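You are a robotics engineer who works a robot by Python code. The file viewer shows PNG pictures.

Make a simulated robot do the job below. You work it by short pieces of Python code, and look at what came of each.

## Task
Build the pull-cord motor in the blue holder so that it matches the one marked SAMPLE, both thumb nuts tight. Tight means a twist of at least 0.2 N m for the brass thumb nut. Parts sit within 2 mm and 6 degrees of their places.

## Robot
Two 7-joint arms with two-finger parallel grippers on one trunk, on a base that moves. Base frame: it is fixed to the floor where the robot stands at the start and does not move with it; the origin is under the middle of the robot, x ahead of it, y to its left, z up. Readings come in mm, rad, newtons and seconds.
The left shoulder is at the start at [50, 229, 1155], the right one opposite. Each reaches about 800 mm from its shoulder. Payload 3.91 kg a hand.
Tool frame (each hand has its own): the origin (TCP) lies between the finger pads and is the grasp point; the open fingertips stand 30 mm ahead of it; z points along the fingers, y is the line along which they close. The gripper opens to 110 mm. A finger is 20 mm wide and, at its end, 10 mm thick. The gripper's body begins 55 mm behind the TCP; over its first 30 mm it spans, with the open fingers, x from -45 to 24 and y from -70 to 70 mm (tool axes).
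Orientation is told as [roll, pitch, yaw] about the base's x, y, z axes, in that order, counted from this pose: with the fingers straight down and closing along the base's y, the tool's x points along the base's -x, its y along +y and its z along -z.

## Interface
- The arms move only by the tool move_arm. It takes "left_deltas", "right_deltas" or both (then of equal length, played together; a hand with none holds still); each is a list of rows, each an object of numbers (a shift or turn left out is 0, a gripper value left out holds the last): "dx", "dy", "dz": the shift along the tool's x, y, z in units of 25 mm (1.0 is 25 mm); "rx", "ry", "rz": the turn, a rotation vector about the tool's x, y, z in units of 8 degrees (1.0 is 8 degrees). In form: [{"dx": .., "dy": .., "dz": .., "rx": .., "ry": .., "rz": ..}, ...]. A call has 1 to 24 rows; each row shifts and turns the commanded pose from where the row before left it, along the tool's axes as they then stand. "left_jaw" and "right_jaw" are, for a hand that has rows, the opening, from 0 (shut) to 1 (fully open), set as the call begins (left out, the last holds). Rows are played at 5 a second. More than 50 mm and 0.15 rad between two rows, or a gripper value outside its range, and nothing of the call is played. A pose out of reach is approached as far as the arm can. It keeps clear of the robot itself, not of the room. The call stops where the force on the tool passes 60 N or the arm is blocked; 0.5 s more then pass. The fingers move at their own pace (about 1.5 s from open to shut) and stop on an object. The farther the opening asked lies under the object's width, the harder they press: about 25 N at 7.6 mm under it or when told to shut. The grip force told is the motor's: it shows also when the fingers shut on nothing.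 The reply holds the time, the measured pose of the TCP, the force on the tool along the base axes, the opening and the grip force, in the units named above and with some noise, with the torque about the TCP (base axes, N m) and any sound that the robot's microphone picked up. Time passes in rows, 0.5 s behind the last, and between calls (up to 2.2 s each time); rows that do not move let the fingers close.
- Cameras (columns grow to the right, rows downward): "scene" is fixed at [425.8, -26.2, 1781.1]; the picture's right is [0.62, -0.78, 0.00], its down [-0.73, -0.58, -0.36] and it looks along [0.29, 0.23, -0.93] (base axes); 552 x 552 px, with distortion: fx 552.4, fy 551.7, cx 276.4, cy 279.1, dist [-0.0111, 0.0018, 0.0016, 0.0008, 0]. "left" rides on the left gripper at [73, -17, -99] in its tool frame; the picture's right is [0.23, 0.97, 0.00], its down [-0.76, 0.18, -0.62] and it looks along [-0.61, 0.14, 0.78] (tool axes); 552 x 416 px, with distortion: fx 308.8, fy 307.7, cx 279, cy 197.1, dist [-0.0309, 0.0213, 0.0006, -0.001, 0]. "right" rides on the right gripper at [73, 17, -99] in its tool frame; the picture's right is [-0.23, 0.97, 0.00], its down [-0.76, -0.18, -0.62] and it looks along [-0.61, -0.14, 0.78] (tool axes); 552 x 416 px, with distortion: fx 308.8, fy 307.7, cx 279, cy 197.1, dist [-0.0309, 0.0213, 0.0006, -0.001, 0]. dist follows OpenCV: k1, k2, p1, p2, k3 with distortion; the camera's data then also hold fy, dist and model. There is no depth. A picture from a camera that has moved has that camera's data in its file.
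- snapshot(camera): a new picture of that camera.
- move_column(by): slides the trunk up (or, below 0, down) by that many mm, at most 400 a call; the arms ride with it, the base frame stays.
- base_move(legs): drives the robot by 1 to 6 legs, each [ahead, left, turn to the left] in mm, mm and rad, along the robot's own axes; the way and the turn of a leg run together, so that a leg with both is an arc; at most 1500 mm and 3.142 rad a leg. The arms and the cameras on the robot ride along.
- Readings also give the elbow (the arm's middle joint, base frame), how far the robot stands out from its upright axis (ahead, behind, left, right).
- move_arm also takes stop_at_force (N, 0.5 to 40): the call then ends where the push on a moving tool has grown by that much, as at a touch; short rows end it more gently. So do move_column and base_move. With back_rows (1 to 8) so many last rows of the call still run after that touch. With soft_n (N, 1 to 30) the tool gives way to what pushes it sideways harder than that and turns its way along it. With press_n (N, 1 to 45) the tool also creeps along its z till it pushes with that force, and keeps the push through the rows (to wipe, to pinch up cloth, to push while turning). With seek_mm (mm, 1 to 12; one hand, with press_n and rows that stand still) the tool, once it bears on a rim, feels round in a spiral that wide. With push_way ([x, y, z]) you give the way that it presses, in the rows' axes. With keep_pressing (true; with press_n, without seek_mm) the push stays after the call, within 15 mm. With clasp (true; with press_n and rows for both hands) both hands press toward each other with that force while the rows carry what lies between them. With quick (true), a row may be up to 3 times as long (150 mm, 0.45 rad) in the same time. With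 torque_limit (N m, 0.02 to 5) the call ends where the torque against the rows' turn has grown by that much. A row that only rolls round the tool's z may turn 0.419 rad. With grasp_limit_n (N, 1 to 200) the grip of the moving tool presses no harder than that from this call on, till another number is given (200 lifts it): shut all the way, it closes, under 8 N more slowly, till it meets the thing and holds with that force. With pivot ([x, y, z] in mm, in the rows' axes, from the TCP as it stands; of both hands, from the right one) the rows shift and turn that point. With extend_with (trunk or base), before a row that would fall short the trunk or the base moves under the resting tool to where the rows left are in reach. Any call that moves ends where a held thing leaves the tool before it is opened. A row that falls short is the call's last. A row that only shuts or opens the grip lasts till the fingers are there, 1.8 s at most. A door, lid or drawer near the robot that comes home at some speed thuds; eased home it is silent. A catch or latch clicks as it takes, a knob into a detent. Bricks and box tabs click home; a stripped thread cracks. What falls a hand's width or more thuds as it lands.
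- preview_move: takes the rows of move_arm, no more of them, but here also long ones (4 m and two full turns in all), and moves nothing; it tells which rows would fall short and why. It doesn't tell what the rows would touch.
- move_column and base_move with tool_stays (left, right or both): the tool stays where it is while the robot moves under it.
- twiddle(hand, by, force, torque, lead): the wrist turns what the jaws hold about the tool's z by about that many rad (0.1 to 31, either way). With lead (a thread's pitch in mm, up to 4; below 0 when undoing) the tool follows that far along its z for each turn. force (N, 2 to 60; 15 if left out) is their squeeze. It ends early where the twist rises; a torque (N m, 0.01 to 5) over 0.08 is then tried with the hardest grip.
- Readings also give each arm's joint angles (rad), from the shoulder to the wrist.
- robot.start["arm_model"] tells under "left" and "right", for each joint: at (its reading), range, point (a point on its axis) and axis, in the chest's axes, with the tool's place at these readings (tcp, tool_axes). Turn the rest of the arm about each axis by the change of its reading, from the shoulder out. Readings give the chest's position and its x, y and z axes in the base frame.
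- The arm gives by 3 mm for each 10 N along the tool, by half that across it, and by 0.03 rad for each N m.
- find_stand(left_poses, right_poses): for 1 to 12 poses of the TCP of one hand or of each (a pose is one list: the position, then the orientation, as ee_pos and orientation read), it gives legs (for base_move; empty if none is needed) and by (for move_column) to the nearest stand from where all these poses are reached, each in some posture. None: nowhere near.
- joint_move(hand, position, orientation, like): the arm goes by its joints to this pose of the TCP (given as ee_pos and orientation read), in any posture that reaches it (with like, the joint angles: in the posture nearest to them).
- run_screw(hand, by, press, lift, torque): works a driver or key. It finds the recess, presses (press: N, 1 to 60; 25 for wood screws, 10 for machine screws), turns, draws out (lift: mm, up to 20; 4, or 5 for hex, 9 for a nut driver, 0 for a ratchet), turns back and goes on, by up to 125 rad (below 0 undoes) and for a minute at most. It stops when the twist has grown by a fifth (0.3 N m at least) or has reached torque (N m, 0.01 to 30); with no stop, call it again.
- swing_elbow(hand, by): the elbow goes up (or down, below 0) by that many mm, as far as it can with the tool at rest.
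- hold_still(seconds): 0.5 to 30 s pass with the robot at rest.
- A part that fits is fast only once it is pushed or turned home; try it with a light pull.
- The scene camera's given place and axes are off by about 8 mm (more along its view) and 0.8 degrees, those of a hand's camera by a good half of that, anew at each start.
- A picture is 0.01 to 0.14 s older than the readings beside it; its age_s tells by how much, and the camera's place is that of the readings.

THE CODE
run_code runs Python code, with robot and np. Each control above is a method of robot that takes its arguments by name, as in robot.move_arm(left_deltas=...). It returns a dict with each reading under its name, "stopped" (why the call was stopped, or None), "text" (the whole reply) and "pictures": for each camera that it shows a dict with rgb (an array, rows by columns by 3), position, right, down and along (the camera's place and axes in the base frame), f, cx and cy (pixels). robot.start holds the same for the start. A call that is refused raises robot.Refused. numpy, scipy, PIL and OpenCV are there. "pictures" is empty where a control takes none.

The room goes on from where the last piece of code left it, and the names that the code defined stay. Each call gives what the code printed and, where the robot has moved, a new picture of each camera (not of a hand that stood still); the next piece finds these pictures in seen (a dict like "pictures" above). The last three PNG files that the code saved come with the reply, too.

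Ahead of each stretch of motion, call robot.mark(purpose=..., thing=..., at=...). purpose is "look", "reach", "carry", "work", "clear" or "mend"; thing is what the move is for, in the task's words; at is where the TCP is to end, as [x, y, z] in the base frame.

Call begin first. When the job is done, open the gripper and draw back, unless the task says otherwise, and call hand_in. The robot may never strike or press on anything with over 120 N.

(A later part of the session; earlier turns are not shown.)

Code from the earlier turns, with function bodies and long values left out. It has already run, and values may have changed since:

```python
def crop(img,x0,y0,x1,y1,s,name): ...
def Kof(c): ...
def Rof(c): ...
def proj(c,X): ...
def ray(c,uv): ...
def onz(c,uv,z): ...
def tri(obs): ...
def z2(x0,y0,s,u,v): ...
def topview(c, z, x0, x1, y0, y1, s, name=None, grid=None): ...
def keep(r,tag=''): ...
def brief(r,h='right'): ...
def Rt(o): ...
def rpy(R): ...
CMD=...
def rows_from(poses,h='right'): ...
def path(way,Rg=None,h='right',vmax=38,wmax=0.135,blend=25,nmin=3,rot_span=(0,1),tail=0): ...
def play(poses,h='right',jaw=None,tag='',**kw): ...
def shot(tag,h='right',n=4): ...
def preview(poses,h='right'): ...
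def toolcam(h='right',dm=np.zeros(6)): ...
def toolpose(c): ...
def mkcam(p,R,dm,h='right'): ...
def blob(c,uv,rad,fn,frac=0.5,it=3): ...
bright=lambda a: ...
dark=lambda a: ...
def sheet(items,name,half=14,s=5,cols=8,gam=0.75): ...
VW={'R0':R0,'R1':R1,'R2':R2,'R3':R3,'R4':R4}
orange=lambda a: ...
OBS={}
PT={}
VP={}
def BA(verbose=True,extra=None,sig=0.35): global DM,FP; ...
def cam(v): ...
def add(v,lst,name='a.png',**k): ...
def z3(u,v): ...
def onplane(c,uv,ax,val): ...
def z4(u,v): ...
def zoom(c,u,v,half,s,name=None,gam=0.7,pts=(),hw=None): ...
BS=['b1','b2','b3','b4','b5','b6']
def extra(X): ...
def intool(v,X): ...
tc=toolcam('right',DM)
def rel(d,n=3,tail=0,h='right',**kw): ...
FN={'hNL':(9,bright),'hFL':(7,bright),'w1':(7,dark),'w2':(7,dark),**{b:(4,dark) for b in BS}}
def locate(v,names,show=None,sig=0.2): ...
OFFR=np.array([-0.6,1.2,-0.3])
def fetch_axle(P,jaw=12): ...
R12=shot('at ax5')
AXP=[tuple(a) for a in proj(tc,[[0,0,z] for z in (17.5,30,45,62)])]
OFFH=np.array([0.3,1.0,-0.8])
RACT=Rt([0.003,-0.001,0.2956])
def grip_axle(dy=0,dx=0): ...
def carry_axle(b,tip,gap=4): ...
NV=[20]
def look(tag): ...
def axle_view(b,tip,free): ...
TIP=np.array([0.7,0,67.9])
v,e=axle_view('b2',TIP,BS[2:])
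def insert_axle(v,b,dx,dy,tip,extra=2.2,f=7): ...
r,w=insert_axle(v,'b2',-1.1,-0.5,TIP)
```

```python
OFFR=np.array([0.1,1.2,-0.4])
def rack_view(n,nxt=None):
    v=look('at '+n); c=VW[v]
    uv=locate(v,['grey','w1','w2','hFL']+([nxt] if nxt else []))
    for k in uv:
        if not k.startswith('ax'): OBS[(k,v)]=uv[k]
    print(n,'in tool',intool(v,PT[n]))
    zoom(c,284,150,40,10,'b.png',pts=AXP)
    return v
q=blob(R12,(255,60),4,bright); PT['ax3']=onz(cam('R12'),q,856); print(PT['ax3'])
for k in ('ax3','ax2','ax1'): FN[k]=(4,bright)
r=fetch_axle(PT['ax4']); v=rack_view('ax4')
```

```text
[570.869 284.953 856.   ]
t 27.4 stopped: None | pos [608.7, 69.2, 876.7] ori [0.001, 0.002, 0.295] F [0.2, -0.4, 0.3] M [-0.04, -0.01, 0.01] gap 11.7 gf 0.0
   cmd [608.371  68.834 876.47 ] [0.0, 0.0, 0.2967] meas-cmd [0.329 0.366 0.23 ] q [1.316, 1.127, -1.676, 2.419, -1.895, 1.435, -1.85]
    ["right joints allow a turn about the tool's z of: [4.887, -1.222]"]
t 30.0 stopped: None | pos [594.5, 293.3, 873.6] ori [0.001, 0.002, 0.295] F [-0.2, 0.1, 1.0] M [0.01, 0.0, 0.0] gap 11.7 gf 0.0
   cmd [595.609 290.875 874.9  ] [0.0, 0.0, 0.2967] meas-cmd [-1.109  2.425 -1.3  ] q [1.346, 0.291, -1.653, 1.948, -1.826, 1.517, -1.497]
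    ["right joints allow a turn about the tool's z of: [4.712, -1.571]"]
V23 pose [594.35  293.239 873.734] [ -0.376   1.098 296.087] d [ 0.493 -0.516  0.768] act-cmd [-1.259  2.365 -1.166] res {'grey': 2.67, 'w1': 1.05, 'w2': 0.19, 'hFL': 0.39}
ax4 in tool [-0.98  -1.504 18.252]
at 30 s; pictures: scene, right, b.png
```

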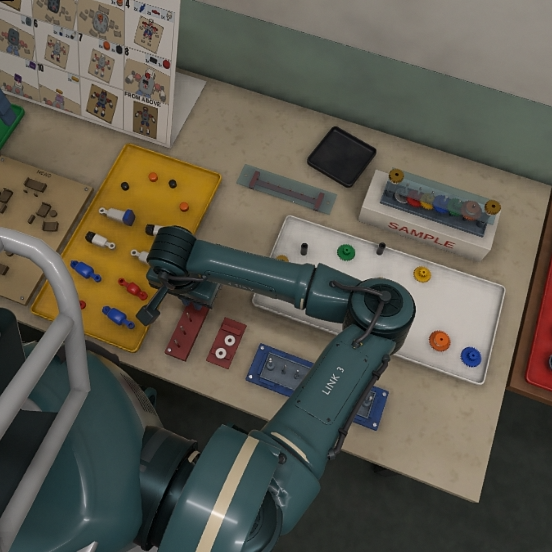

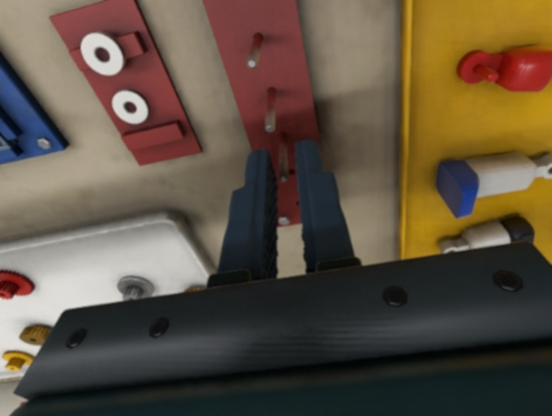

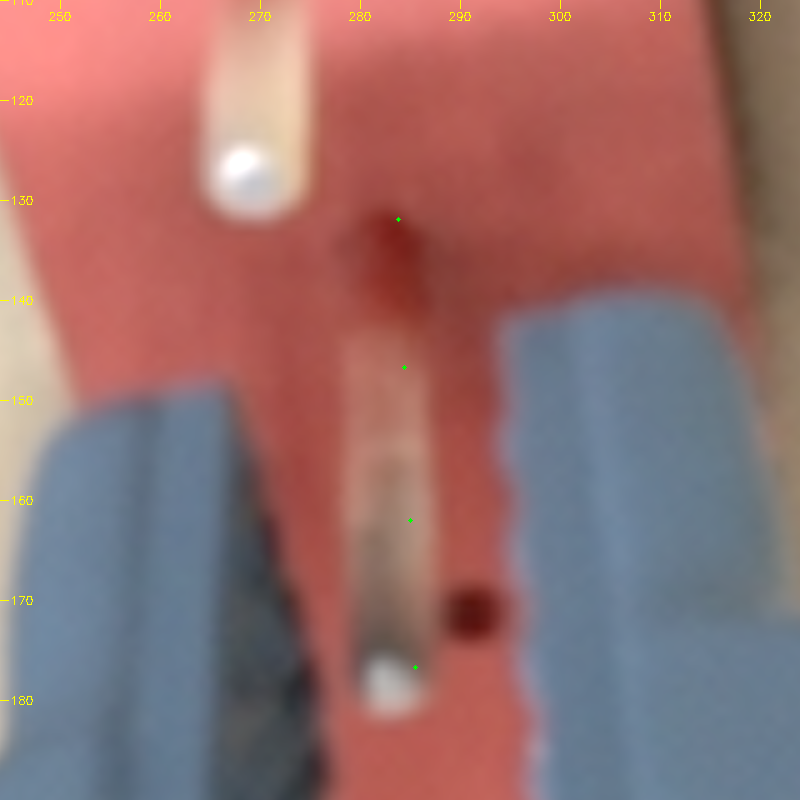

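```python
PT['ax2']=onz(cam(v),blob(VW[v],(251,63),4,bright),856); print(PT['ax2'])
r=grip_axle(dy=-1.2,dx=-1.0)
TIP=np.array([0,0,VP[v][0][2]-802.4]); OFFH=np.array([-1.0,1.1,-1.6])
r=carry_axle('b3',TIP)
v,e=axle_view('b3',TIP,BS[3:])
```

```text
[545.829 277.173 856.   ]
t 30.8 stopped: None | pos [594.9, 291.5, 875.4] ori [0.001, 0.001, 0.295] F [0.1, -0.8, -0.9] M [0.01, 0.01, -0.03] gap 2.5 gf 24.9
   cmd [596.916 290.019 874.9  ] [0.0, 0.0, 0.2967] meas-cmd [-2.016  1.481  0.5  ] q [1.347, 0.297, -1.651, 1.951, -1.822, 1.517, -1.501]
    ["right joints allow a turn about the tool's z of: [4.712, -1.396]"]
t 33.7 stopped: None | pos [613.5, 45.4, 902.5] ori [0.0, 0.003, 0.295] F [0.2, 0.3, -0.2] M [-0.01, 0.0, -0.01] gap 2.5 gf 24.9
   cmd [614.506  46.59  903.519] [0.0, 0.0, 0.2967] meas-cmd [-1.006 -1.19  -1.019] q [1.283, 1.237, -1.539, 2.443, -1.815, 1.491, -1.957]
    ["right joints allow a turn about the tool's z of: [4.887, -1.047]"]
V24 pose [614.749  46.585 901.159] [ -1.307   1.276 295.587] d [ 0.917 -0.055 -0.588] act-cmd [ 0.243 -0.004 -2.36 ] res {'hNL': 0.13, 'hFL': 0.21, 'w2': 0.13, 'hNR': 0.08, 'hFR': 0.24, 'b4': 0.64, 'b5': 0.08, 'b6': 0.24}
b3 in tool [ 0.701  1.73  74.572] minus tip [0.701 1.73  3.238]
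at 34 s; pictures: scene, right, b.png
```

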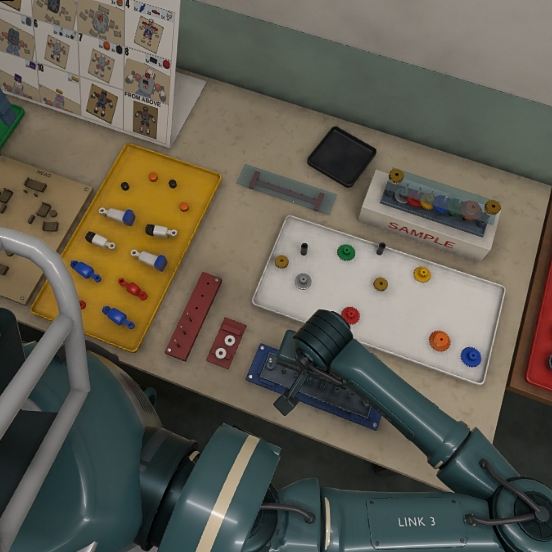

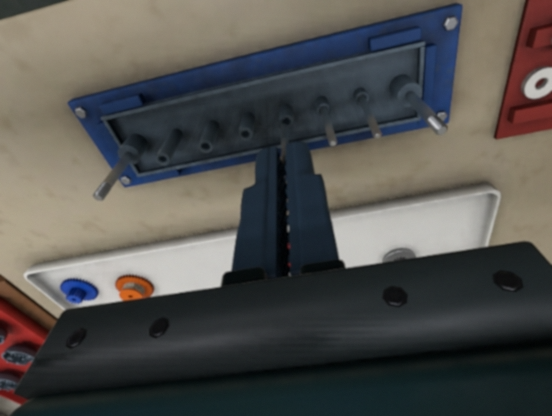

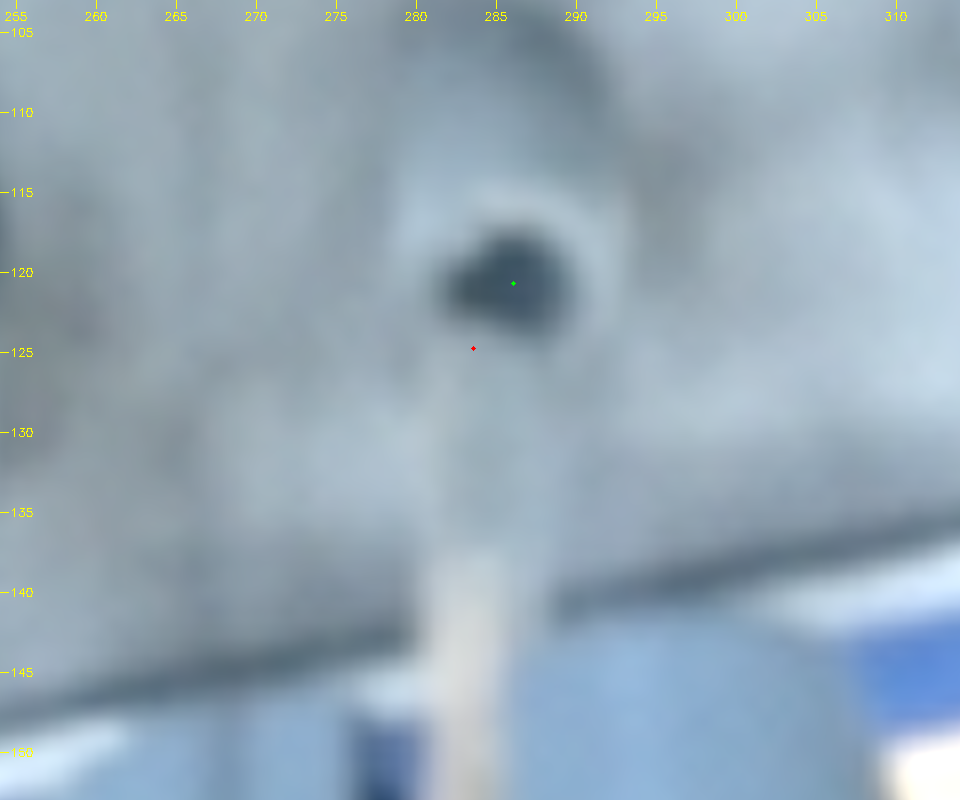

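```python
TIP[0]=-0.4
r=play(rel([1.1,1.6,1.3],2),tag='align')
v,e=axle_view('b3',TIP,BS[3:])
```

```text
t 34.3 stopped: None | pos [612.2, 49.6, 900.5] ori [0.0, 0.001, 0.295] F [0.0, -1.0, 0.7] M [-0.03, 0.0, -0.04] gap 2.5 gf 25.3
   cmd [612.986  47.798 902.219] [0.0, 0.0, 0.2967] meas-cmd [-0.786  1.802 -1.719] q [1.312, 1.229, -1.576, 2.445, -1.819, 1.478, -1.941]
    ["right joints allow a turn about the tool's z of: [4.887, -1.047]"]
V25 pose [613.444  48.747 900.397] [ -1.258  -0.677 294.165] d [ 0.677 -0.96   0.285] act-cmd [ 0.459  0.949 -1.821] res {'hNL': 0.08, 'hFL': 0.62, 'w2': 0.06, 'hNR': 0.08, 'hFR': 0.23, 'b4': 0.4, 'b5': 0.13, 'b6': 0.1}
b3 in tool [ 0.227 -0.723 73.813] minus tip [ 0.627 -0.723  2.479]
at 34 s; pictures: scene, b.png
```

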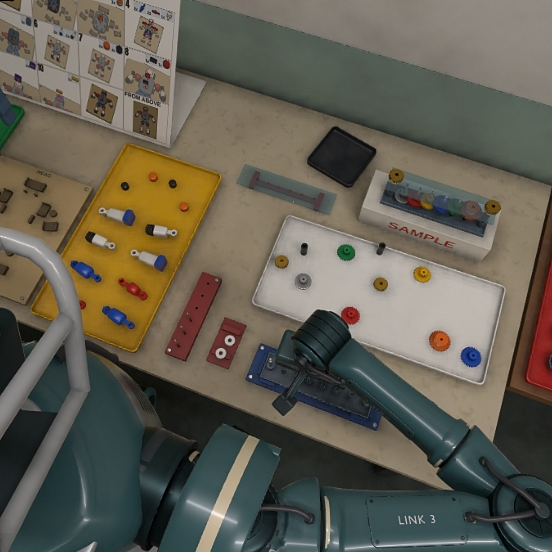

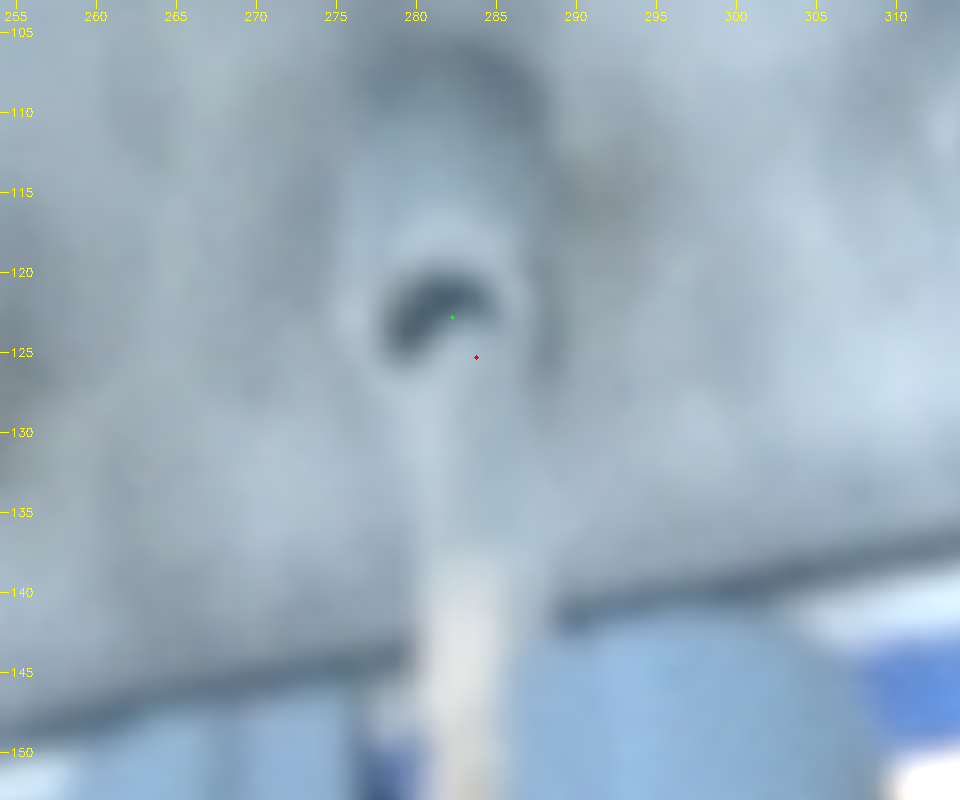

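```python
r,w=insert_axle(v,'b3',0.2,-0.8,TIP)
```

```text
t 36.8 stopped: None | pos [613.4, 48.5, 881.5] ori [0.0, 0.001, 0.295] F [0.2, 0.7, 6.2] M [-0.04, 0.07, 0.04] gap 2.5 gf 24.9
   cmd [613.028  46.975 879.655] [0.0, 0.0, 0.2967] meas-cmd [0.372 1.525 1.845] q [1.26, 1.22, -1.607, 2.426, -1.89, 1.438, -1.943]
    ["right joints allow a turn about the tool's z of: [4.887, -1.047]"]
V26 pose [613.153  47.743 880.289] [  1.605  -2.083 294.871] d [ 0.306 -1.269 -0.694] act-cmd [0.125 0.768 0.633] res {'hNL': 0.09, 'hFL': 0.48, 'hNR': 0.15, 'hFR': 0.21, 'b4': 0.83, 'b5': 0.22, 'b6': 0.31}
tip z 808.954885900219 b3 in tool [-0.281 -0.025 53.704]
at 37 s; pictures: scene, right, b.png
```

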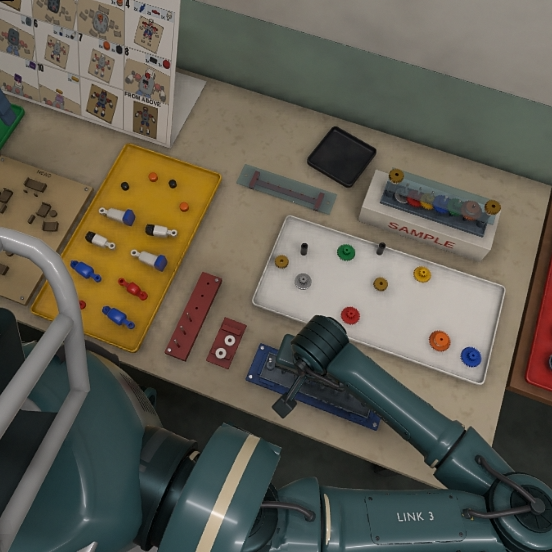

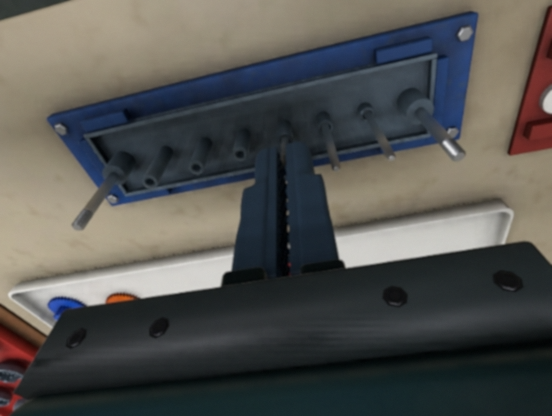

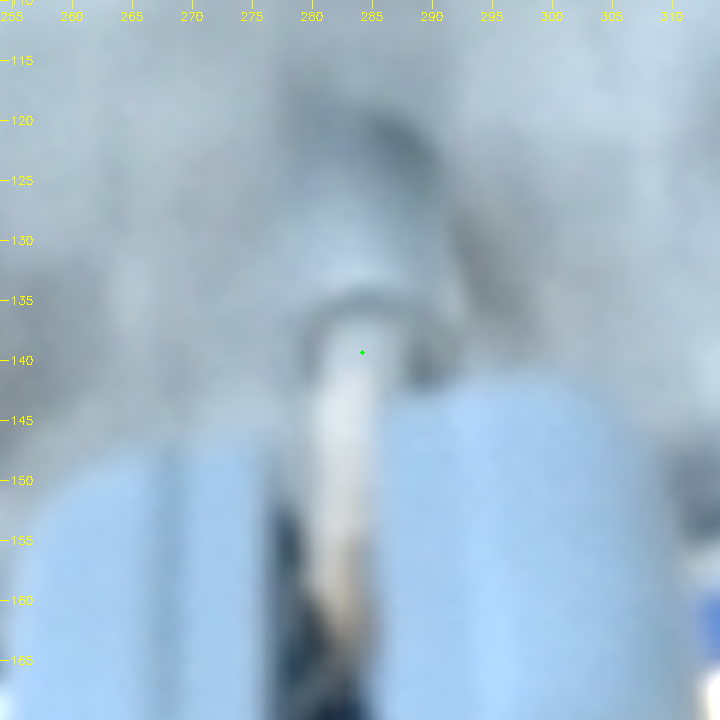

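```python
def soften(ps,h='right'):
    # ease the last row into three shorter ones
    a=ps[-2]; b=ps[-1]
    return ps[:-1]+[(a[0]+(b[0]-a[0])*f,b[1]) for f in (0.65,0.92,1.0)]
_path=path
def path(*a,soft=True,**k):
    ps=_path(*a,**k); return soften(ps) if soft and not k.get('tail') else ps
OFFR=np.array([-0.8,1.8,-0.6])
r=fetch_axle(PT['ax3']); v=rack_view('ax3')
```

```text
t 37.8 stopped: None | pos [613.5, 48.5, 881.5] ori [0.0, 0.001, 0.295] F [0.3, -0.2, 0.6] M [-0.03, 0.0, -0.02] gap 11.9 gf 0.0
   cmd [613.028  46.975 879.655] [0.0, 0.0, 0.2967] meas-cmd [0.472 1.525 1.845] q [1.262, 1.22, -1.606, 2.424, -1.888, 1.44, -1.943]
    ["right joints allow a turn about the tool's z of: [4.887, -1.047]"]
t 40.8 stopped: None | pos [571.4, 285.6, 875.9] ori [0.0, 0.001, 0.295] F [-0.2, -0.3, 0.5] M [0.02, 0.02, -0.02] gap 11.9 gf 0.1
   cmd [571.669 283.153 875.1  ] [0.0, 0.0, 0.2967] meas-cmd [-0.269  2.447  0.8  ] q [1.295, 0.293, -1.627, 2.025, -1.866, 1.566, -1.429]
    ["right joints allow a turn about the tool's z of: [4.538, -1.571]"]
V27 pose [571.045 285.571 874.812] [ -0.898  -0.619 296.302] d [ 0.478 -0.04   0.101] act-cmd [-0.624  2.418 -0.288] res {'grey': 3.37, 'w1': 0.05, 'w2': 0.15, 'hFL': 0.22}
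ax3 in tool [ 0.36  -0.523 18.812]
at 41 s; pictures: scene, right, b.png
```

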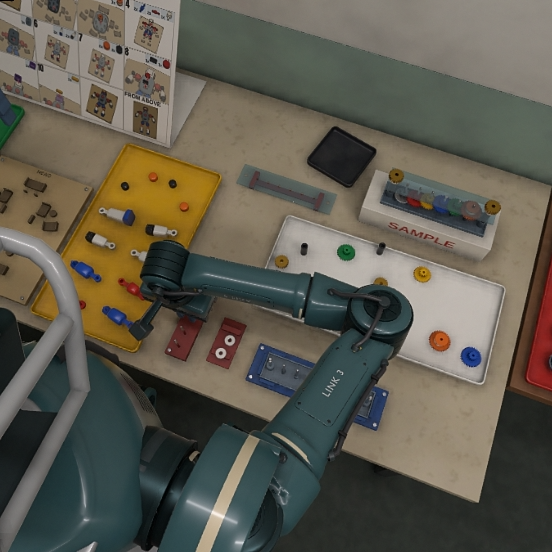

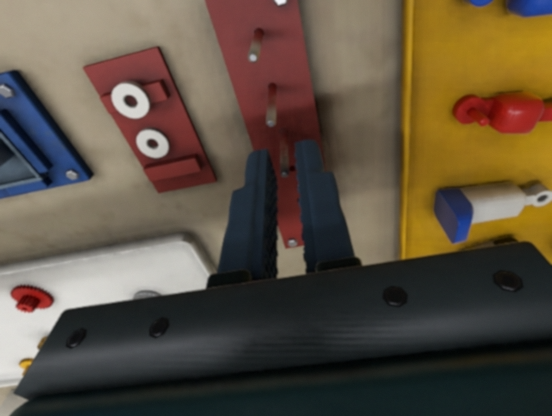

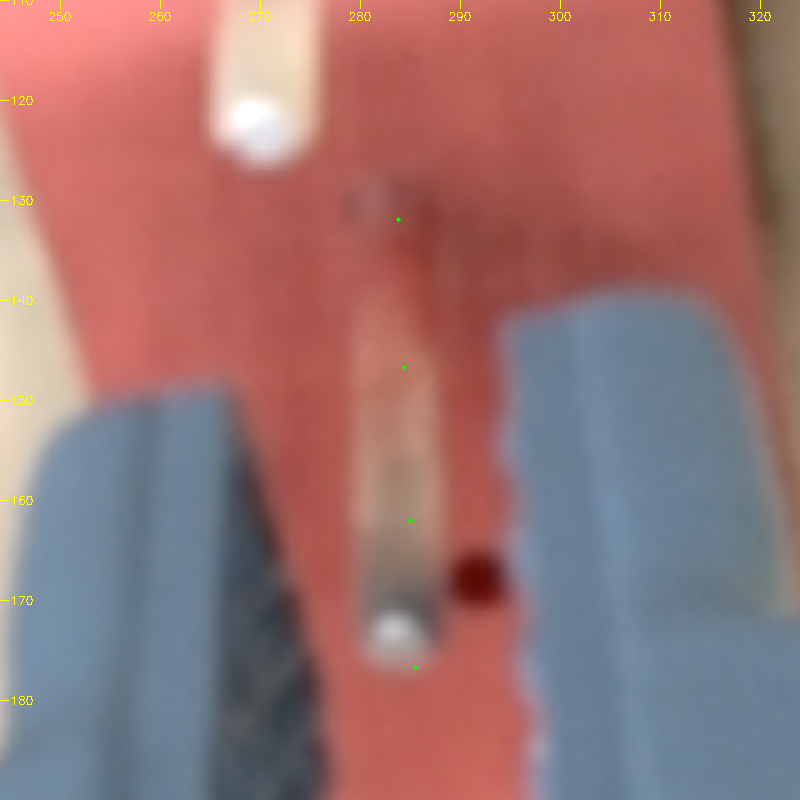

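```python
PT['ax1']=onz(cam(v),blob(VW[v],(252,57),4,bright),856); print(PT['ax1'])
r=grip_axle(dy=-0.6,dx=0.3)
TIP=np.array([0.4,0,VP[v][0][2]-802.4]); OFFH=np.array([0.0,0.9,-1.6])
r=carry_axle('b4',TIP)
v,e=axle_view('b4',TIP,BS[4:])
```

```text
[520.705 269.856 856.   ]
t 41.4 stopped: None | pos [570.6, 284.8, 875.7] ori [0.001, -0.001, 0.297] F [0.5, 0.2, 0.0] M [0.05, 0.01, 0.0] gap 2.5 gf 24.8
   cmd [571.558 282.492 875.1  ] [0.0, 0.0, 0.2967] meas-cmd [-0.958  2.308  0.6  ] q [1.295, 0.297, -1.627, 2.032, -1.868, 1.566, -1.429]
    ["right joints allow a turn about the tool's z of: [4.538, -1.571]"]
t 44.6 stopped: None | pos [620.4, 26.8, 907.7] ori [0.0, 0.0, 0.296] F [0.7, 0.6, -0.1] M [0.0, 0.0, 0.02] gap 2.5 gf 25.2
   cmd [621.176  22.808 909.394] [0.0, 0.0, 0.2967] meas-cmd [-0.776  3.992 -1.694] q [1.229, 1.325, -1.456, 2.44, -1.791, 1.494, -2.053]
    ["right joints allow a turn about the tool's z of: [5.061, -0.873]"]
V28 pose [620.86   24.79  908.308] [ -0.844   0.395 296.996] d [-0.154 -1.217  0.349] act-cmd [-0.316  1.983 -1.085] res {'hNL': 1.59, 'hFL': 4.86, 'hNR': 0.55, 'hFR': 1.48, 'b5': 0.01, 'b6': 0.45}
b4 in tool [ 0.311 -0.845 76.928] minus tip [-0.089 -0.845  4.516]
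at 45 s; pictures: scene, right, b.png
```

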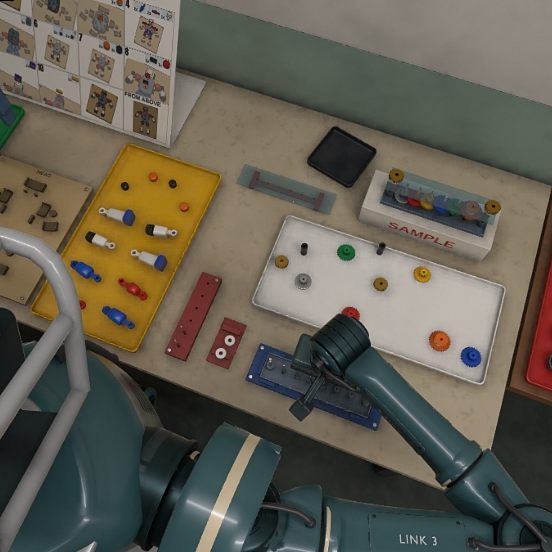

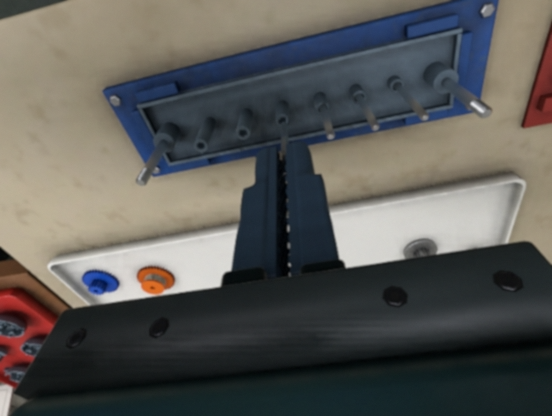

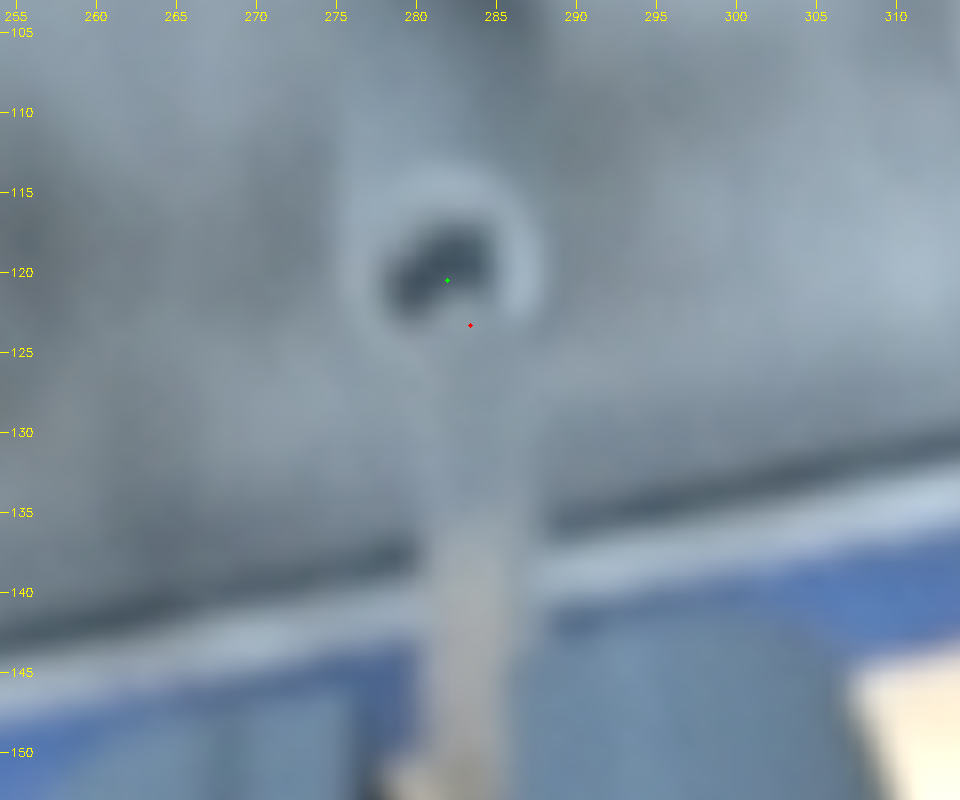

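```python
TIP[0]=-0.2
r=play(rel([0.4,-0.6,2.5],2,tail=1),tag='align')
v,e=axle_view('b4',TIP,BS[4:])
```

```text
t 45.3 stopped: None | pos [621.1, 22.3, 906.8] ori [0.0, 0.002, 0.296] F [0.4, 0.5, -0.3] M [0.01, 0.02, 0.02] gap 2.5 gf 25.1
   cmd [620.969  22.117 906.894] [0.0, 0.0, 0.2967] meas-cmd [ 0.131  0.183 -0.094] q [1.223, 1.33, -1.459, 2.44, -1.796, 1.489, -2.058]
    ["right joints allow a turn about the tool's z of: [5.061, -0.873]"]
V29 pose [620.658  23.225 906.614] [  0.537   0.734 294.663] d [-0.309  0.475 -0.409] act-cmd [-0.311  1.108 -0.279] res {'hNL': 0.29, 'hFL': 6.62, 'hNR': 0.23, 'hFR': 2.04, 'b5': 0.23, 'b6': 0.28}
b4 in tool [-0.363  0.488 75.233] minus tip [-0.163  0.488  2.821]
at 45 s; pictures: scene, b.png
```

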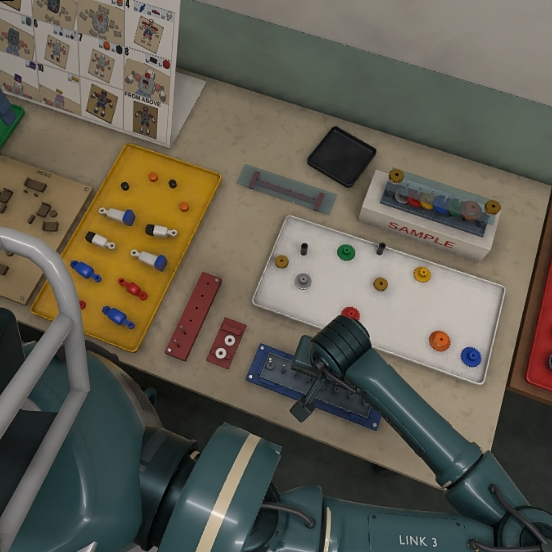

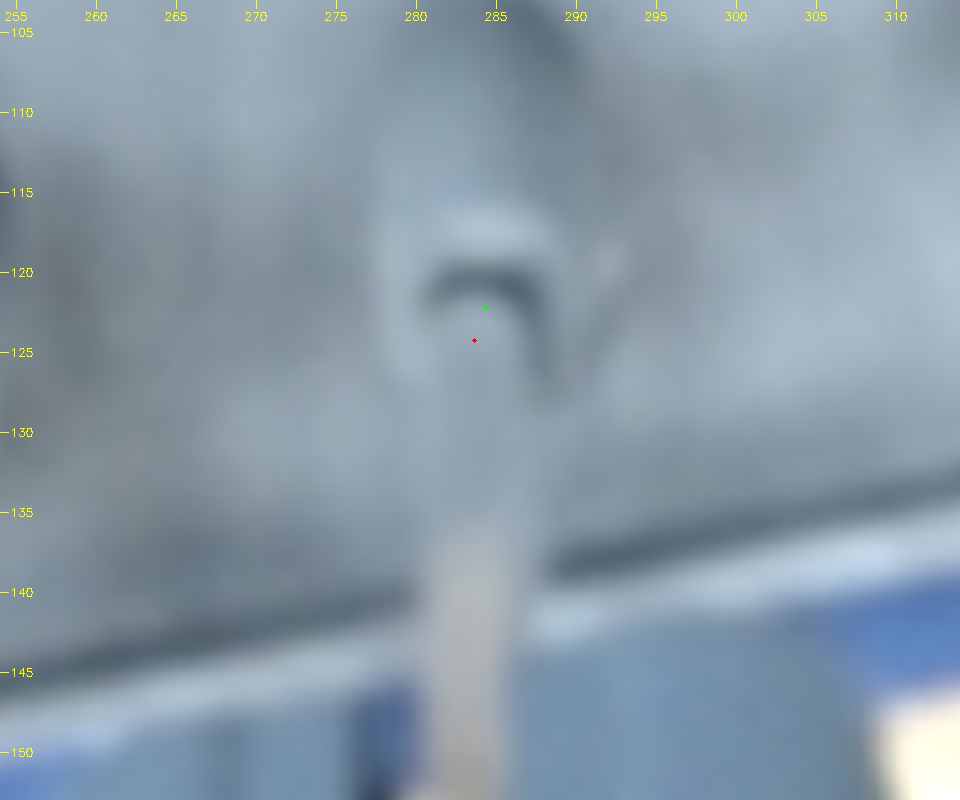

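```python
r,w=insert_axle(v,'b4',-0.1,0.45,TIP)
if abs(VP[w][0][2]-TIP[2]-808.7)<1.2:
    OFFR=np.array([-0.6,2.2,-0.4])
    r=fetch_axle(PT['ax2']); v=rack_view('ax2')
```

```text
t 48.5 stopped: stopped in row 13 (right hand): the force on the tool changed by as much as was asked; the commanded pose now lies on the row's line, as far along as the tool got | pos [620.4, 23.8, 883.1] ori [0.0, 0.0, 0.296] F [0.1, -0.1, 1.1] M [-0.02, 0.01, 0.02] gap 2.5 gf 25.6
   cmd [620.933  22.576 879.191] [0.0, 0.0, 0.2967] meas-cmd [-0.533  1.224  3.909] q [1.162, 1.314, -1.496, 2.416, -1.88, 1.438, -2.053]
    ["right joints allow a turn about the tool's z of: [5.061, -0.873]", "stopped in row 13 (right hand): the force on the tool changed by as much as was asked; the commanded pose now lies on the row's line, as far along as the tool got"]
V30 pose [620.493  24.272 881.784] [ -3.621   1.629 293.121] d [ 0.61   0.23  -0.254] act-cmd [-0.44   1.695  2.592] res {'hNL': 0.09, 'hFL': 11.27, 'hNR': 0.35, 'hFR': 1.73, 'b5': 0.27, 'b6': 0.49}
tip z 809.3716397406434 b4 in tool [-0.245 -0.338 50.403]
t 49.1 stopped: None | pos [620.3, 23.7, 883.1] ori [0.0, 0.0, 0.296] F [-0.1, 0.1, 0.0] M [-0.02, 0.03, 0.0] gap 11.8 gf 0.0
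   cmd [620.933  22.576 882.484] [0.0, 0.0, 0.2967] meas-cmd [-0.633  1.124  0.616] q [1.162, 1.314, -1.496, 2.416, -1.88, 1.438, -2.053]
    ["right joints allow a turn about the tool's z of: [5.061, -0.873]"]
t 52.0 stopped: None | pos [546.2, 275.7, 875.1] ori [-0.002, 0.0, 0.296] F [0.2, 0.5, 0.2] M [0.0, 0.02, 0.01] gap 11.8 gf 0.1
   cmd [546.429 274.973 874.9  ] [0.0, 0.0, 0.2967] meas-cmd [-0.229  0.727  0.2  ] q [1.223, 0.29, -1.588, 2.107, -1.916, 1.641, -1.363]
    ["right joints allow a turn about the tool's z of: [4.538, -1.745]"]
V31 pose [546.629 276.149 874.214] [ -2.582  -0.195 296.782] d [ 0.095 -0.122 -0.645] act-cmd [ 0.2    1.176 -0.686] res {'grey': 1.56, 'w1': 0.11, 'w2': 0.12, 'hFL': 0.23}
ax2 in tool [ 0.469  1.26  18.211]
at 52 s; pictures: scene, right, b.png
```

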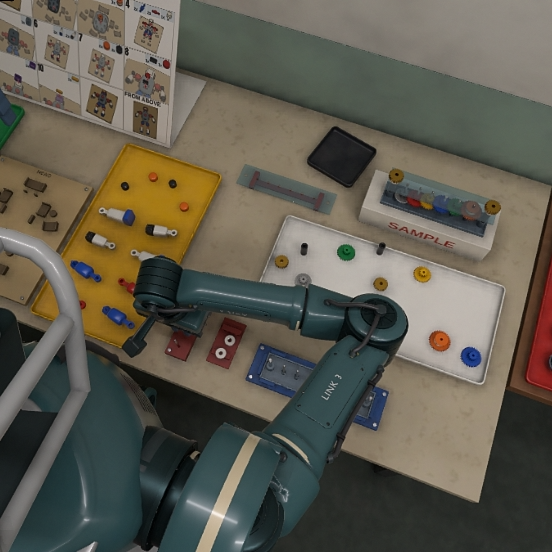

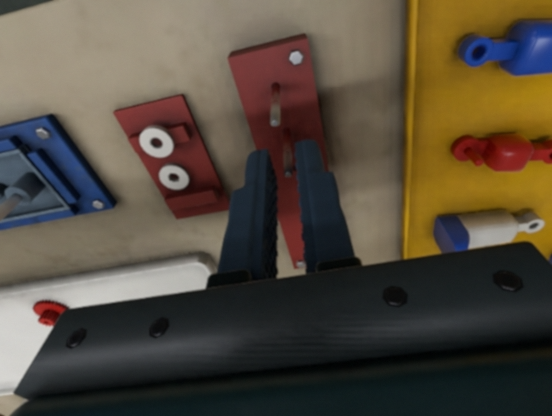

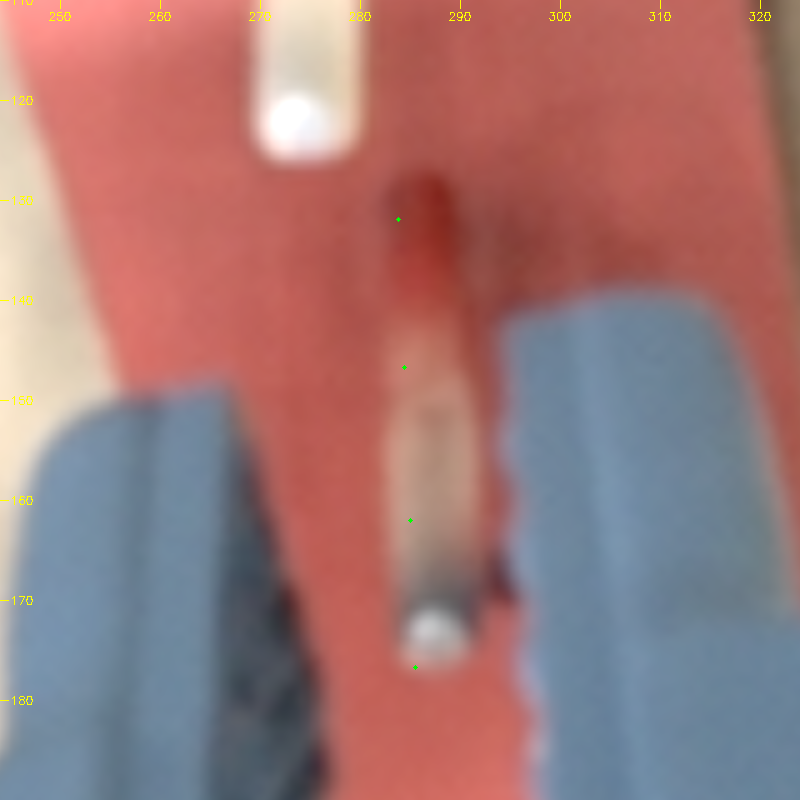

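```python
r=grip_axle(dy=1.2,dx=0.7)
TIP=np.array([0.0,0,VP[v][0][2]-802.4]); OFFH=np.array([-0.2,1.0,-0.8])
r=carry_axle('b5',TIP,gap=3)
v,e=axle_view('b5',TIP,BS[5:])
```

```text
t 52.7 stopped: None | pos [543.3, 277.0, 876.3] ori [0.0, 0.0, 0.296] F [0.4, -0.1, 0.0] M [0.01, 0.0, 0.01] gap 2.8 gf 25.6
   cmd [545.408 275.916 874.9  ] [0.0, 0.0, 0.2967] meas-cmd [-2.108  1.084  1.4  ] q [1.223, 0.288, -1.59, 2.108, -1.918, 1.641, -1.358]
    ["right joints allow a turn about the tool's z of: [4.538, -1.745]"]
t 56.1 stopped: None | pos [628.5, -0.5, 910.8] ori [0.0, 0.0, 0.296] F [0.7, 0.6, 0.2] M [0.04, -0.02, -0.02] gap 2.8 gf 24.9
   cmd [628.156  -0.997 911.836] [0.0, 0.0, 0.2967] meas-cmd [ 0.344  0.497 -1.036] q [1.206, 1.421, -1.426, 2.423, -1.768, 1.471, -2.162]
    ["right joints allow a turn about the tool's z of: [5.061, -0.698]"]
V32 pose [628.492  -0.266 912.005] [ -0.549  -1.041 296.199] d [-0.17   0.302  0.257] act-cmd [0.336 0.731 0.169] res {'hFL': 0.05, 'hNR': 1.14, 'hFR': 0.46, 'b6': 0.12}
b5 in tool [ 0.441  0.671 75.782] minus tip [0.441 0.671 3.968]
at 56 s; pictures: scene, right, b.png
```

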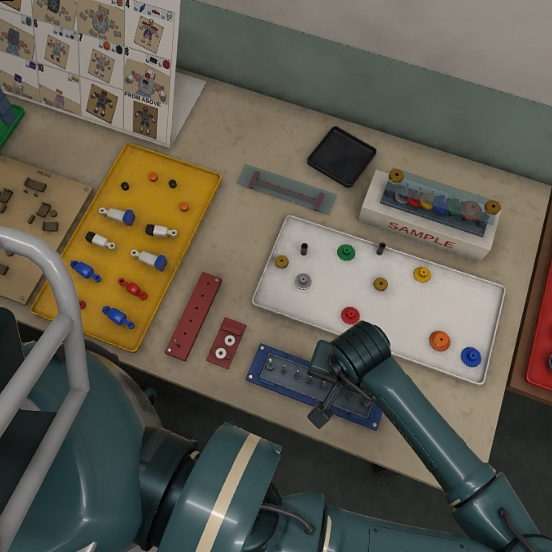

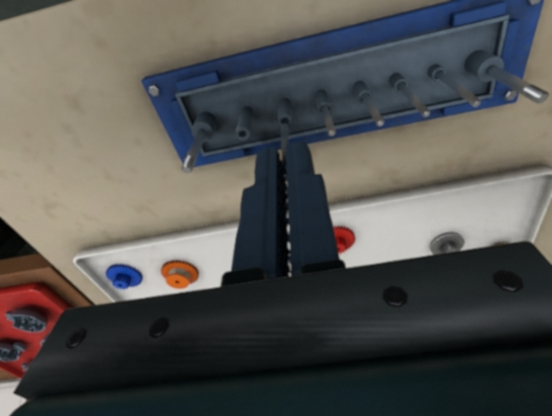

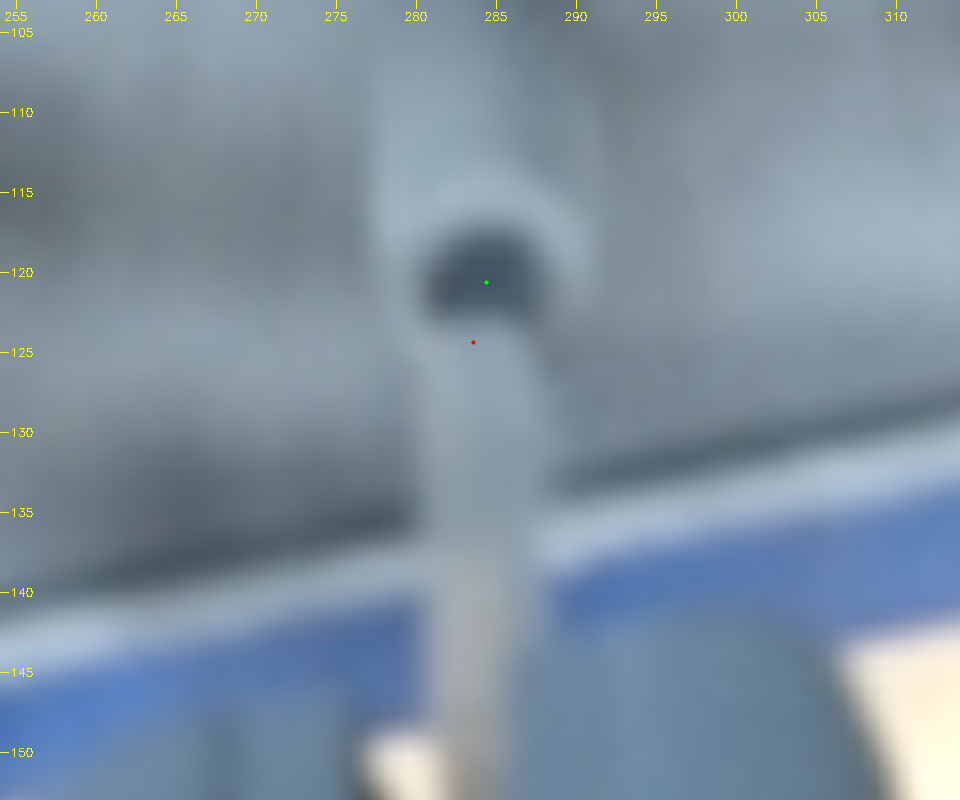

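```python
r,w=insert_axle(v,'b5',0.6,0.3,TIP,extra=1.8)
if abs(VP[w][0][2]-TIP[2]-808.7)<1.2:
    OFFR=np.array([-0.5,1.4,-0.3])
    r=fetch_axle(PT['ax1']); v=rack_view('ax1')
```

```text
t 59.6 stopped: stopped in row 14 (right hand): the force on the tool changed by as much as was asked; the commanded pose now lies on the row's line, as far along as the tool got | pos [627.5, 1.0, 882.3] ori [-0.002, 0.0, 0.296] F [-0.2, -0.5, 0.7] M [-0.01, -0.01, 0.05] gap 2.8 gf 24.6
   cmd [627.495  -0.885 878.545] [0.0, 0.0, 0.2967] meas-cmd [0.005 1.885 3.755] q [1.134, 1.396, -1.471, 2.396, -1.868, 1.405, -2.15]
    ["right joints allow a turn about the tool's z of: [5.061, -0.873]", "stopped in row 14 (right hand): the force on the tool changed by as much as was asked; the commanded pose now lies on the row's line, as far along as the tool got"]
V33 pose [626.856   0.177 881.86 ] [  3.763  -3.05  295.772] d [-0.545 -0.835  0.087] act-cmd [-0.639  1.062  3.316] res {'hFL': 0.14, 'hNR': 0.35, 'hFR': 4.98, 'b6': 0.17}
tip z 810.0463763576766 b5 in tool [-0.935 -0.443 45.639]
at 60 s; pictures: scene, right, b.png
```

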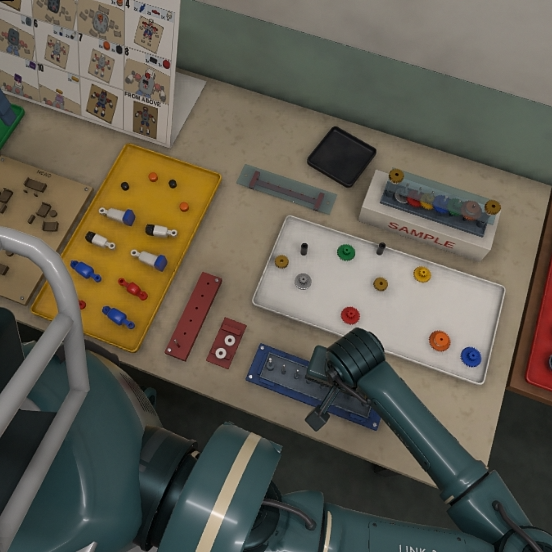

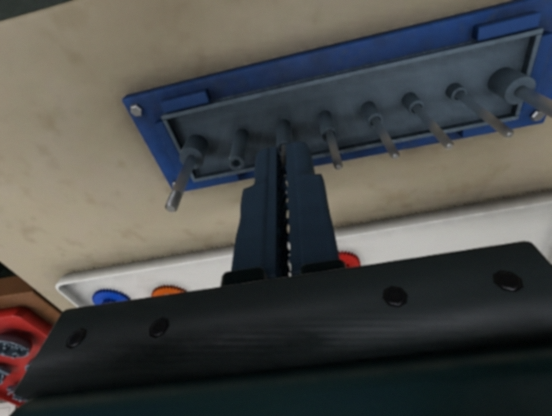

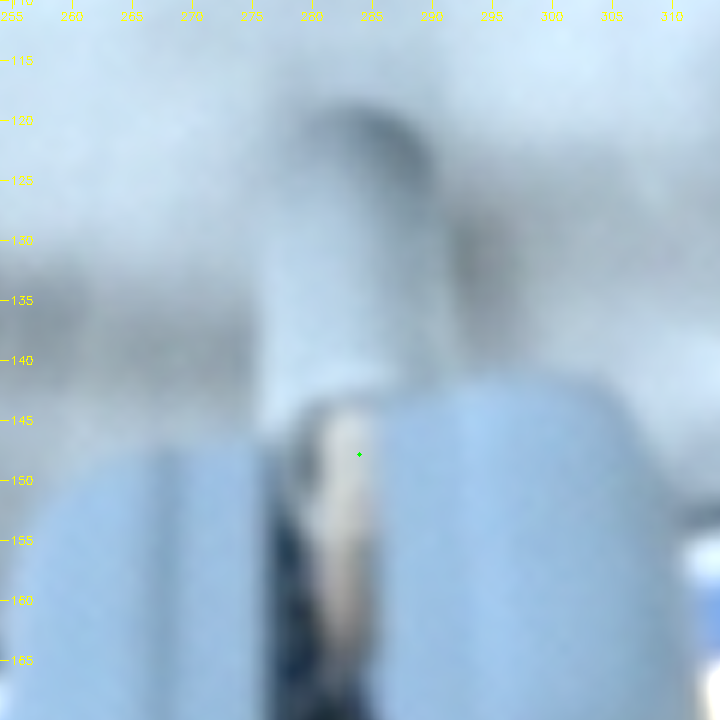

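```python
OFFR=np.array([-0.5,1.4,-0.3])
r=fetch_axle(PT['ax1']); v=rack_view('ax1')
```

```text
t 60.1 stopped: None | pos [627.5, 1.0, 882.2] ori [-0.002, 0.0, 0.296] F [0.7, 0.1, 0.1] M [-0.01, -0.04, 0.01] gap 11.8 gf 0.0
   cmd [627.495  -0.885 882.56 ] [0.0, 0.0, 0.2967] meas-cmd [ 0.005  1.885 -0.36 ] q [1.134, 1.396, -1.471, 2.396, -1.868, 1.405, -2.149]
    ["right joints allow a turn about the tool's z of: [5.061, -0.873]"]
t 63.2 stopped: None | pos [521.1, 269.0, 872.7] ori [-0.001, 0.001, 0.296] F [0.2, -1.3, 0.1] M [0.01, 0.05, 0.01] gap 11.8 gf 0.2
   cmd [521.205 268.456 874.8  ] [0.0, 0.0, 0.2967] meas-cmd [-0.105  0.544 -2.1  ] q [1.237, 0.267, -1.648, 2.171, -1.929, 1.62, -1.262]
    ["right joints allow a turn about the tool's z of: [4.363, -1.745]"]
V34 pose [520.066 269.323 872.956] [ -1.741  -0.117 296.544] d [-0.722 -0.327  0.131] act-cmd [-1.139  0.868 -1.844] res {'grey': 3.41, 'w1': 0.03, 'w2': 0.09, 'hFL': 0.8}
ax1 in tool [-0.765  0.352 16.955]
at 63 s; pictures: scene, right, b.png
```

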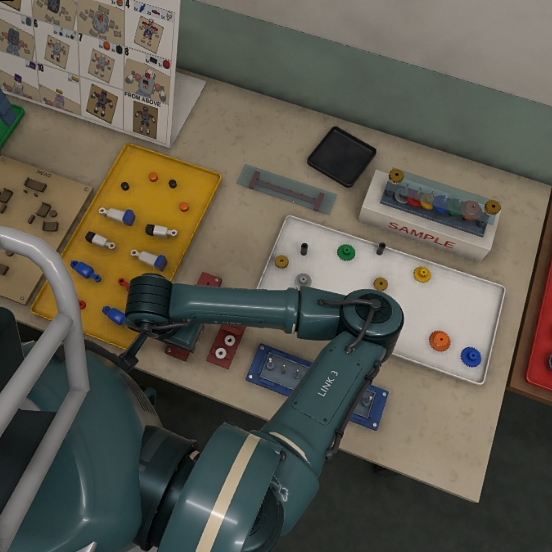

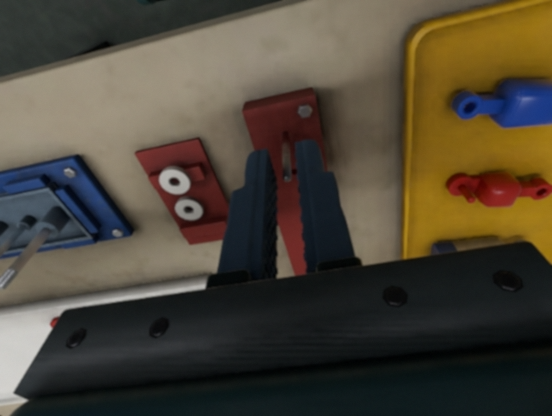

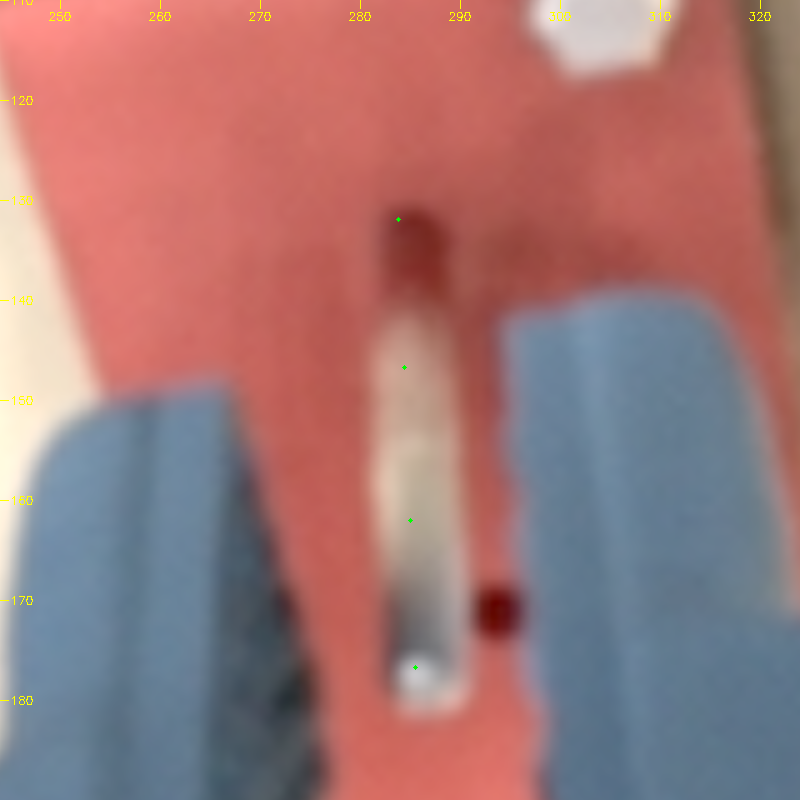

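```python
r=grip_axle(dy=0.4,dx=-0.4)
TIP=np.array([-0.3,0,VP[v][0][2]-802.3]); OFFH=np.array([-0.1,0.7,-1.2])
r=carry_axle('b6',TIP,gap=3.2)
v,e=axle_view('b6',TIP,[])
```

```text
t 63.9 stopped: None | pos [520.4, 270.6, 872.5] ori [-0.001, 0.003, 0.296] F [-1.9, 0.1, 0.1] M [-0.03, 0.04, 0.0] gap 2.6 gf 25.0
   cmd [521.47  268.955 874.8  ] [0.0, 0.0, 0.2967] meas-cmd [-1.07   1.645 -2.3  ] q [1.237, 0.267, -1.646, 2.168, -1.927, 1.62, -1.265]
    ["right joints allow a turn about the tool's z of: [4.363, -1.745]"]
t 67.3 stopped: None | pos [633.9, -23.7, 916.2] ori [-0.002, 0.0, 0.296] F [-0.9, -0.3, 0.1] M [0.02, -0.01, 0.01] gap 2.6 gf 24.9
   cmd [635.409 -25.962 916.119] [0.0, 0.0, 0.2967] meas-cmd [-1.509  2.262  0.081] q [1.175, 1.501, -1.384, 2.396, -1.744, 1.45, -2.267]
    ["right joints allow a turn about the tool's z of: [5.236, -0.698]"]
V35 pose [634.673 -23.978 916.035] [ -3.007  -0.351 295.872] d [0.112 0.144 0.095] act-cmd [-0.736  1.984 -0.084] res {'hNR': 0.06, 'hFR': 0.08}
b6 in tool [-0.579 -0.977 74.974] minus tip [-0.279 -0.977  4.318]
at 67 s; pictures: scene, right, b.png
```

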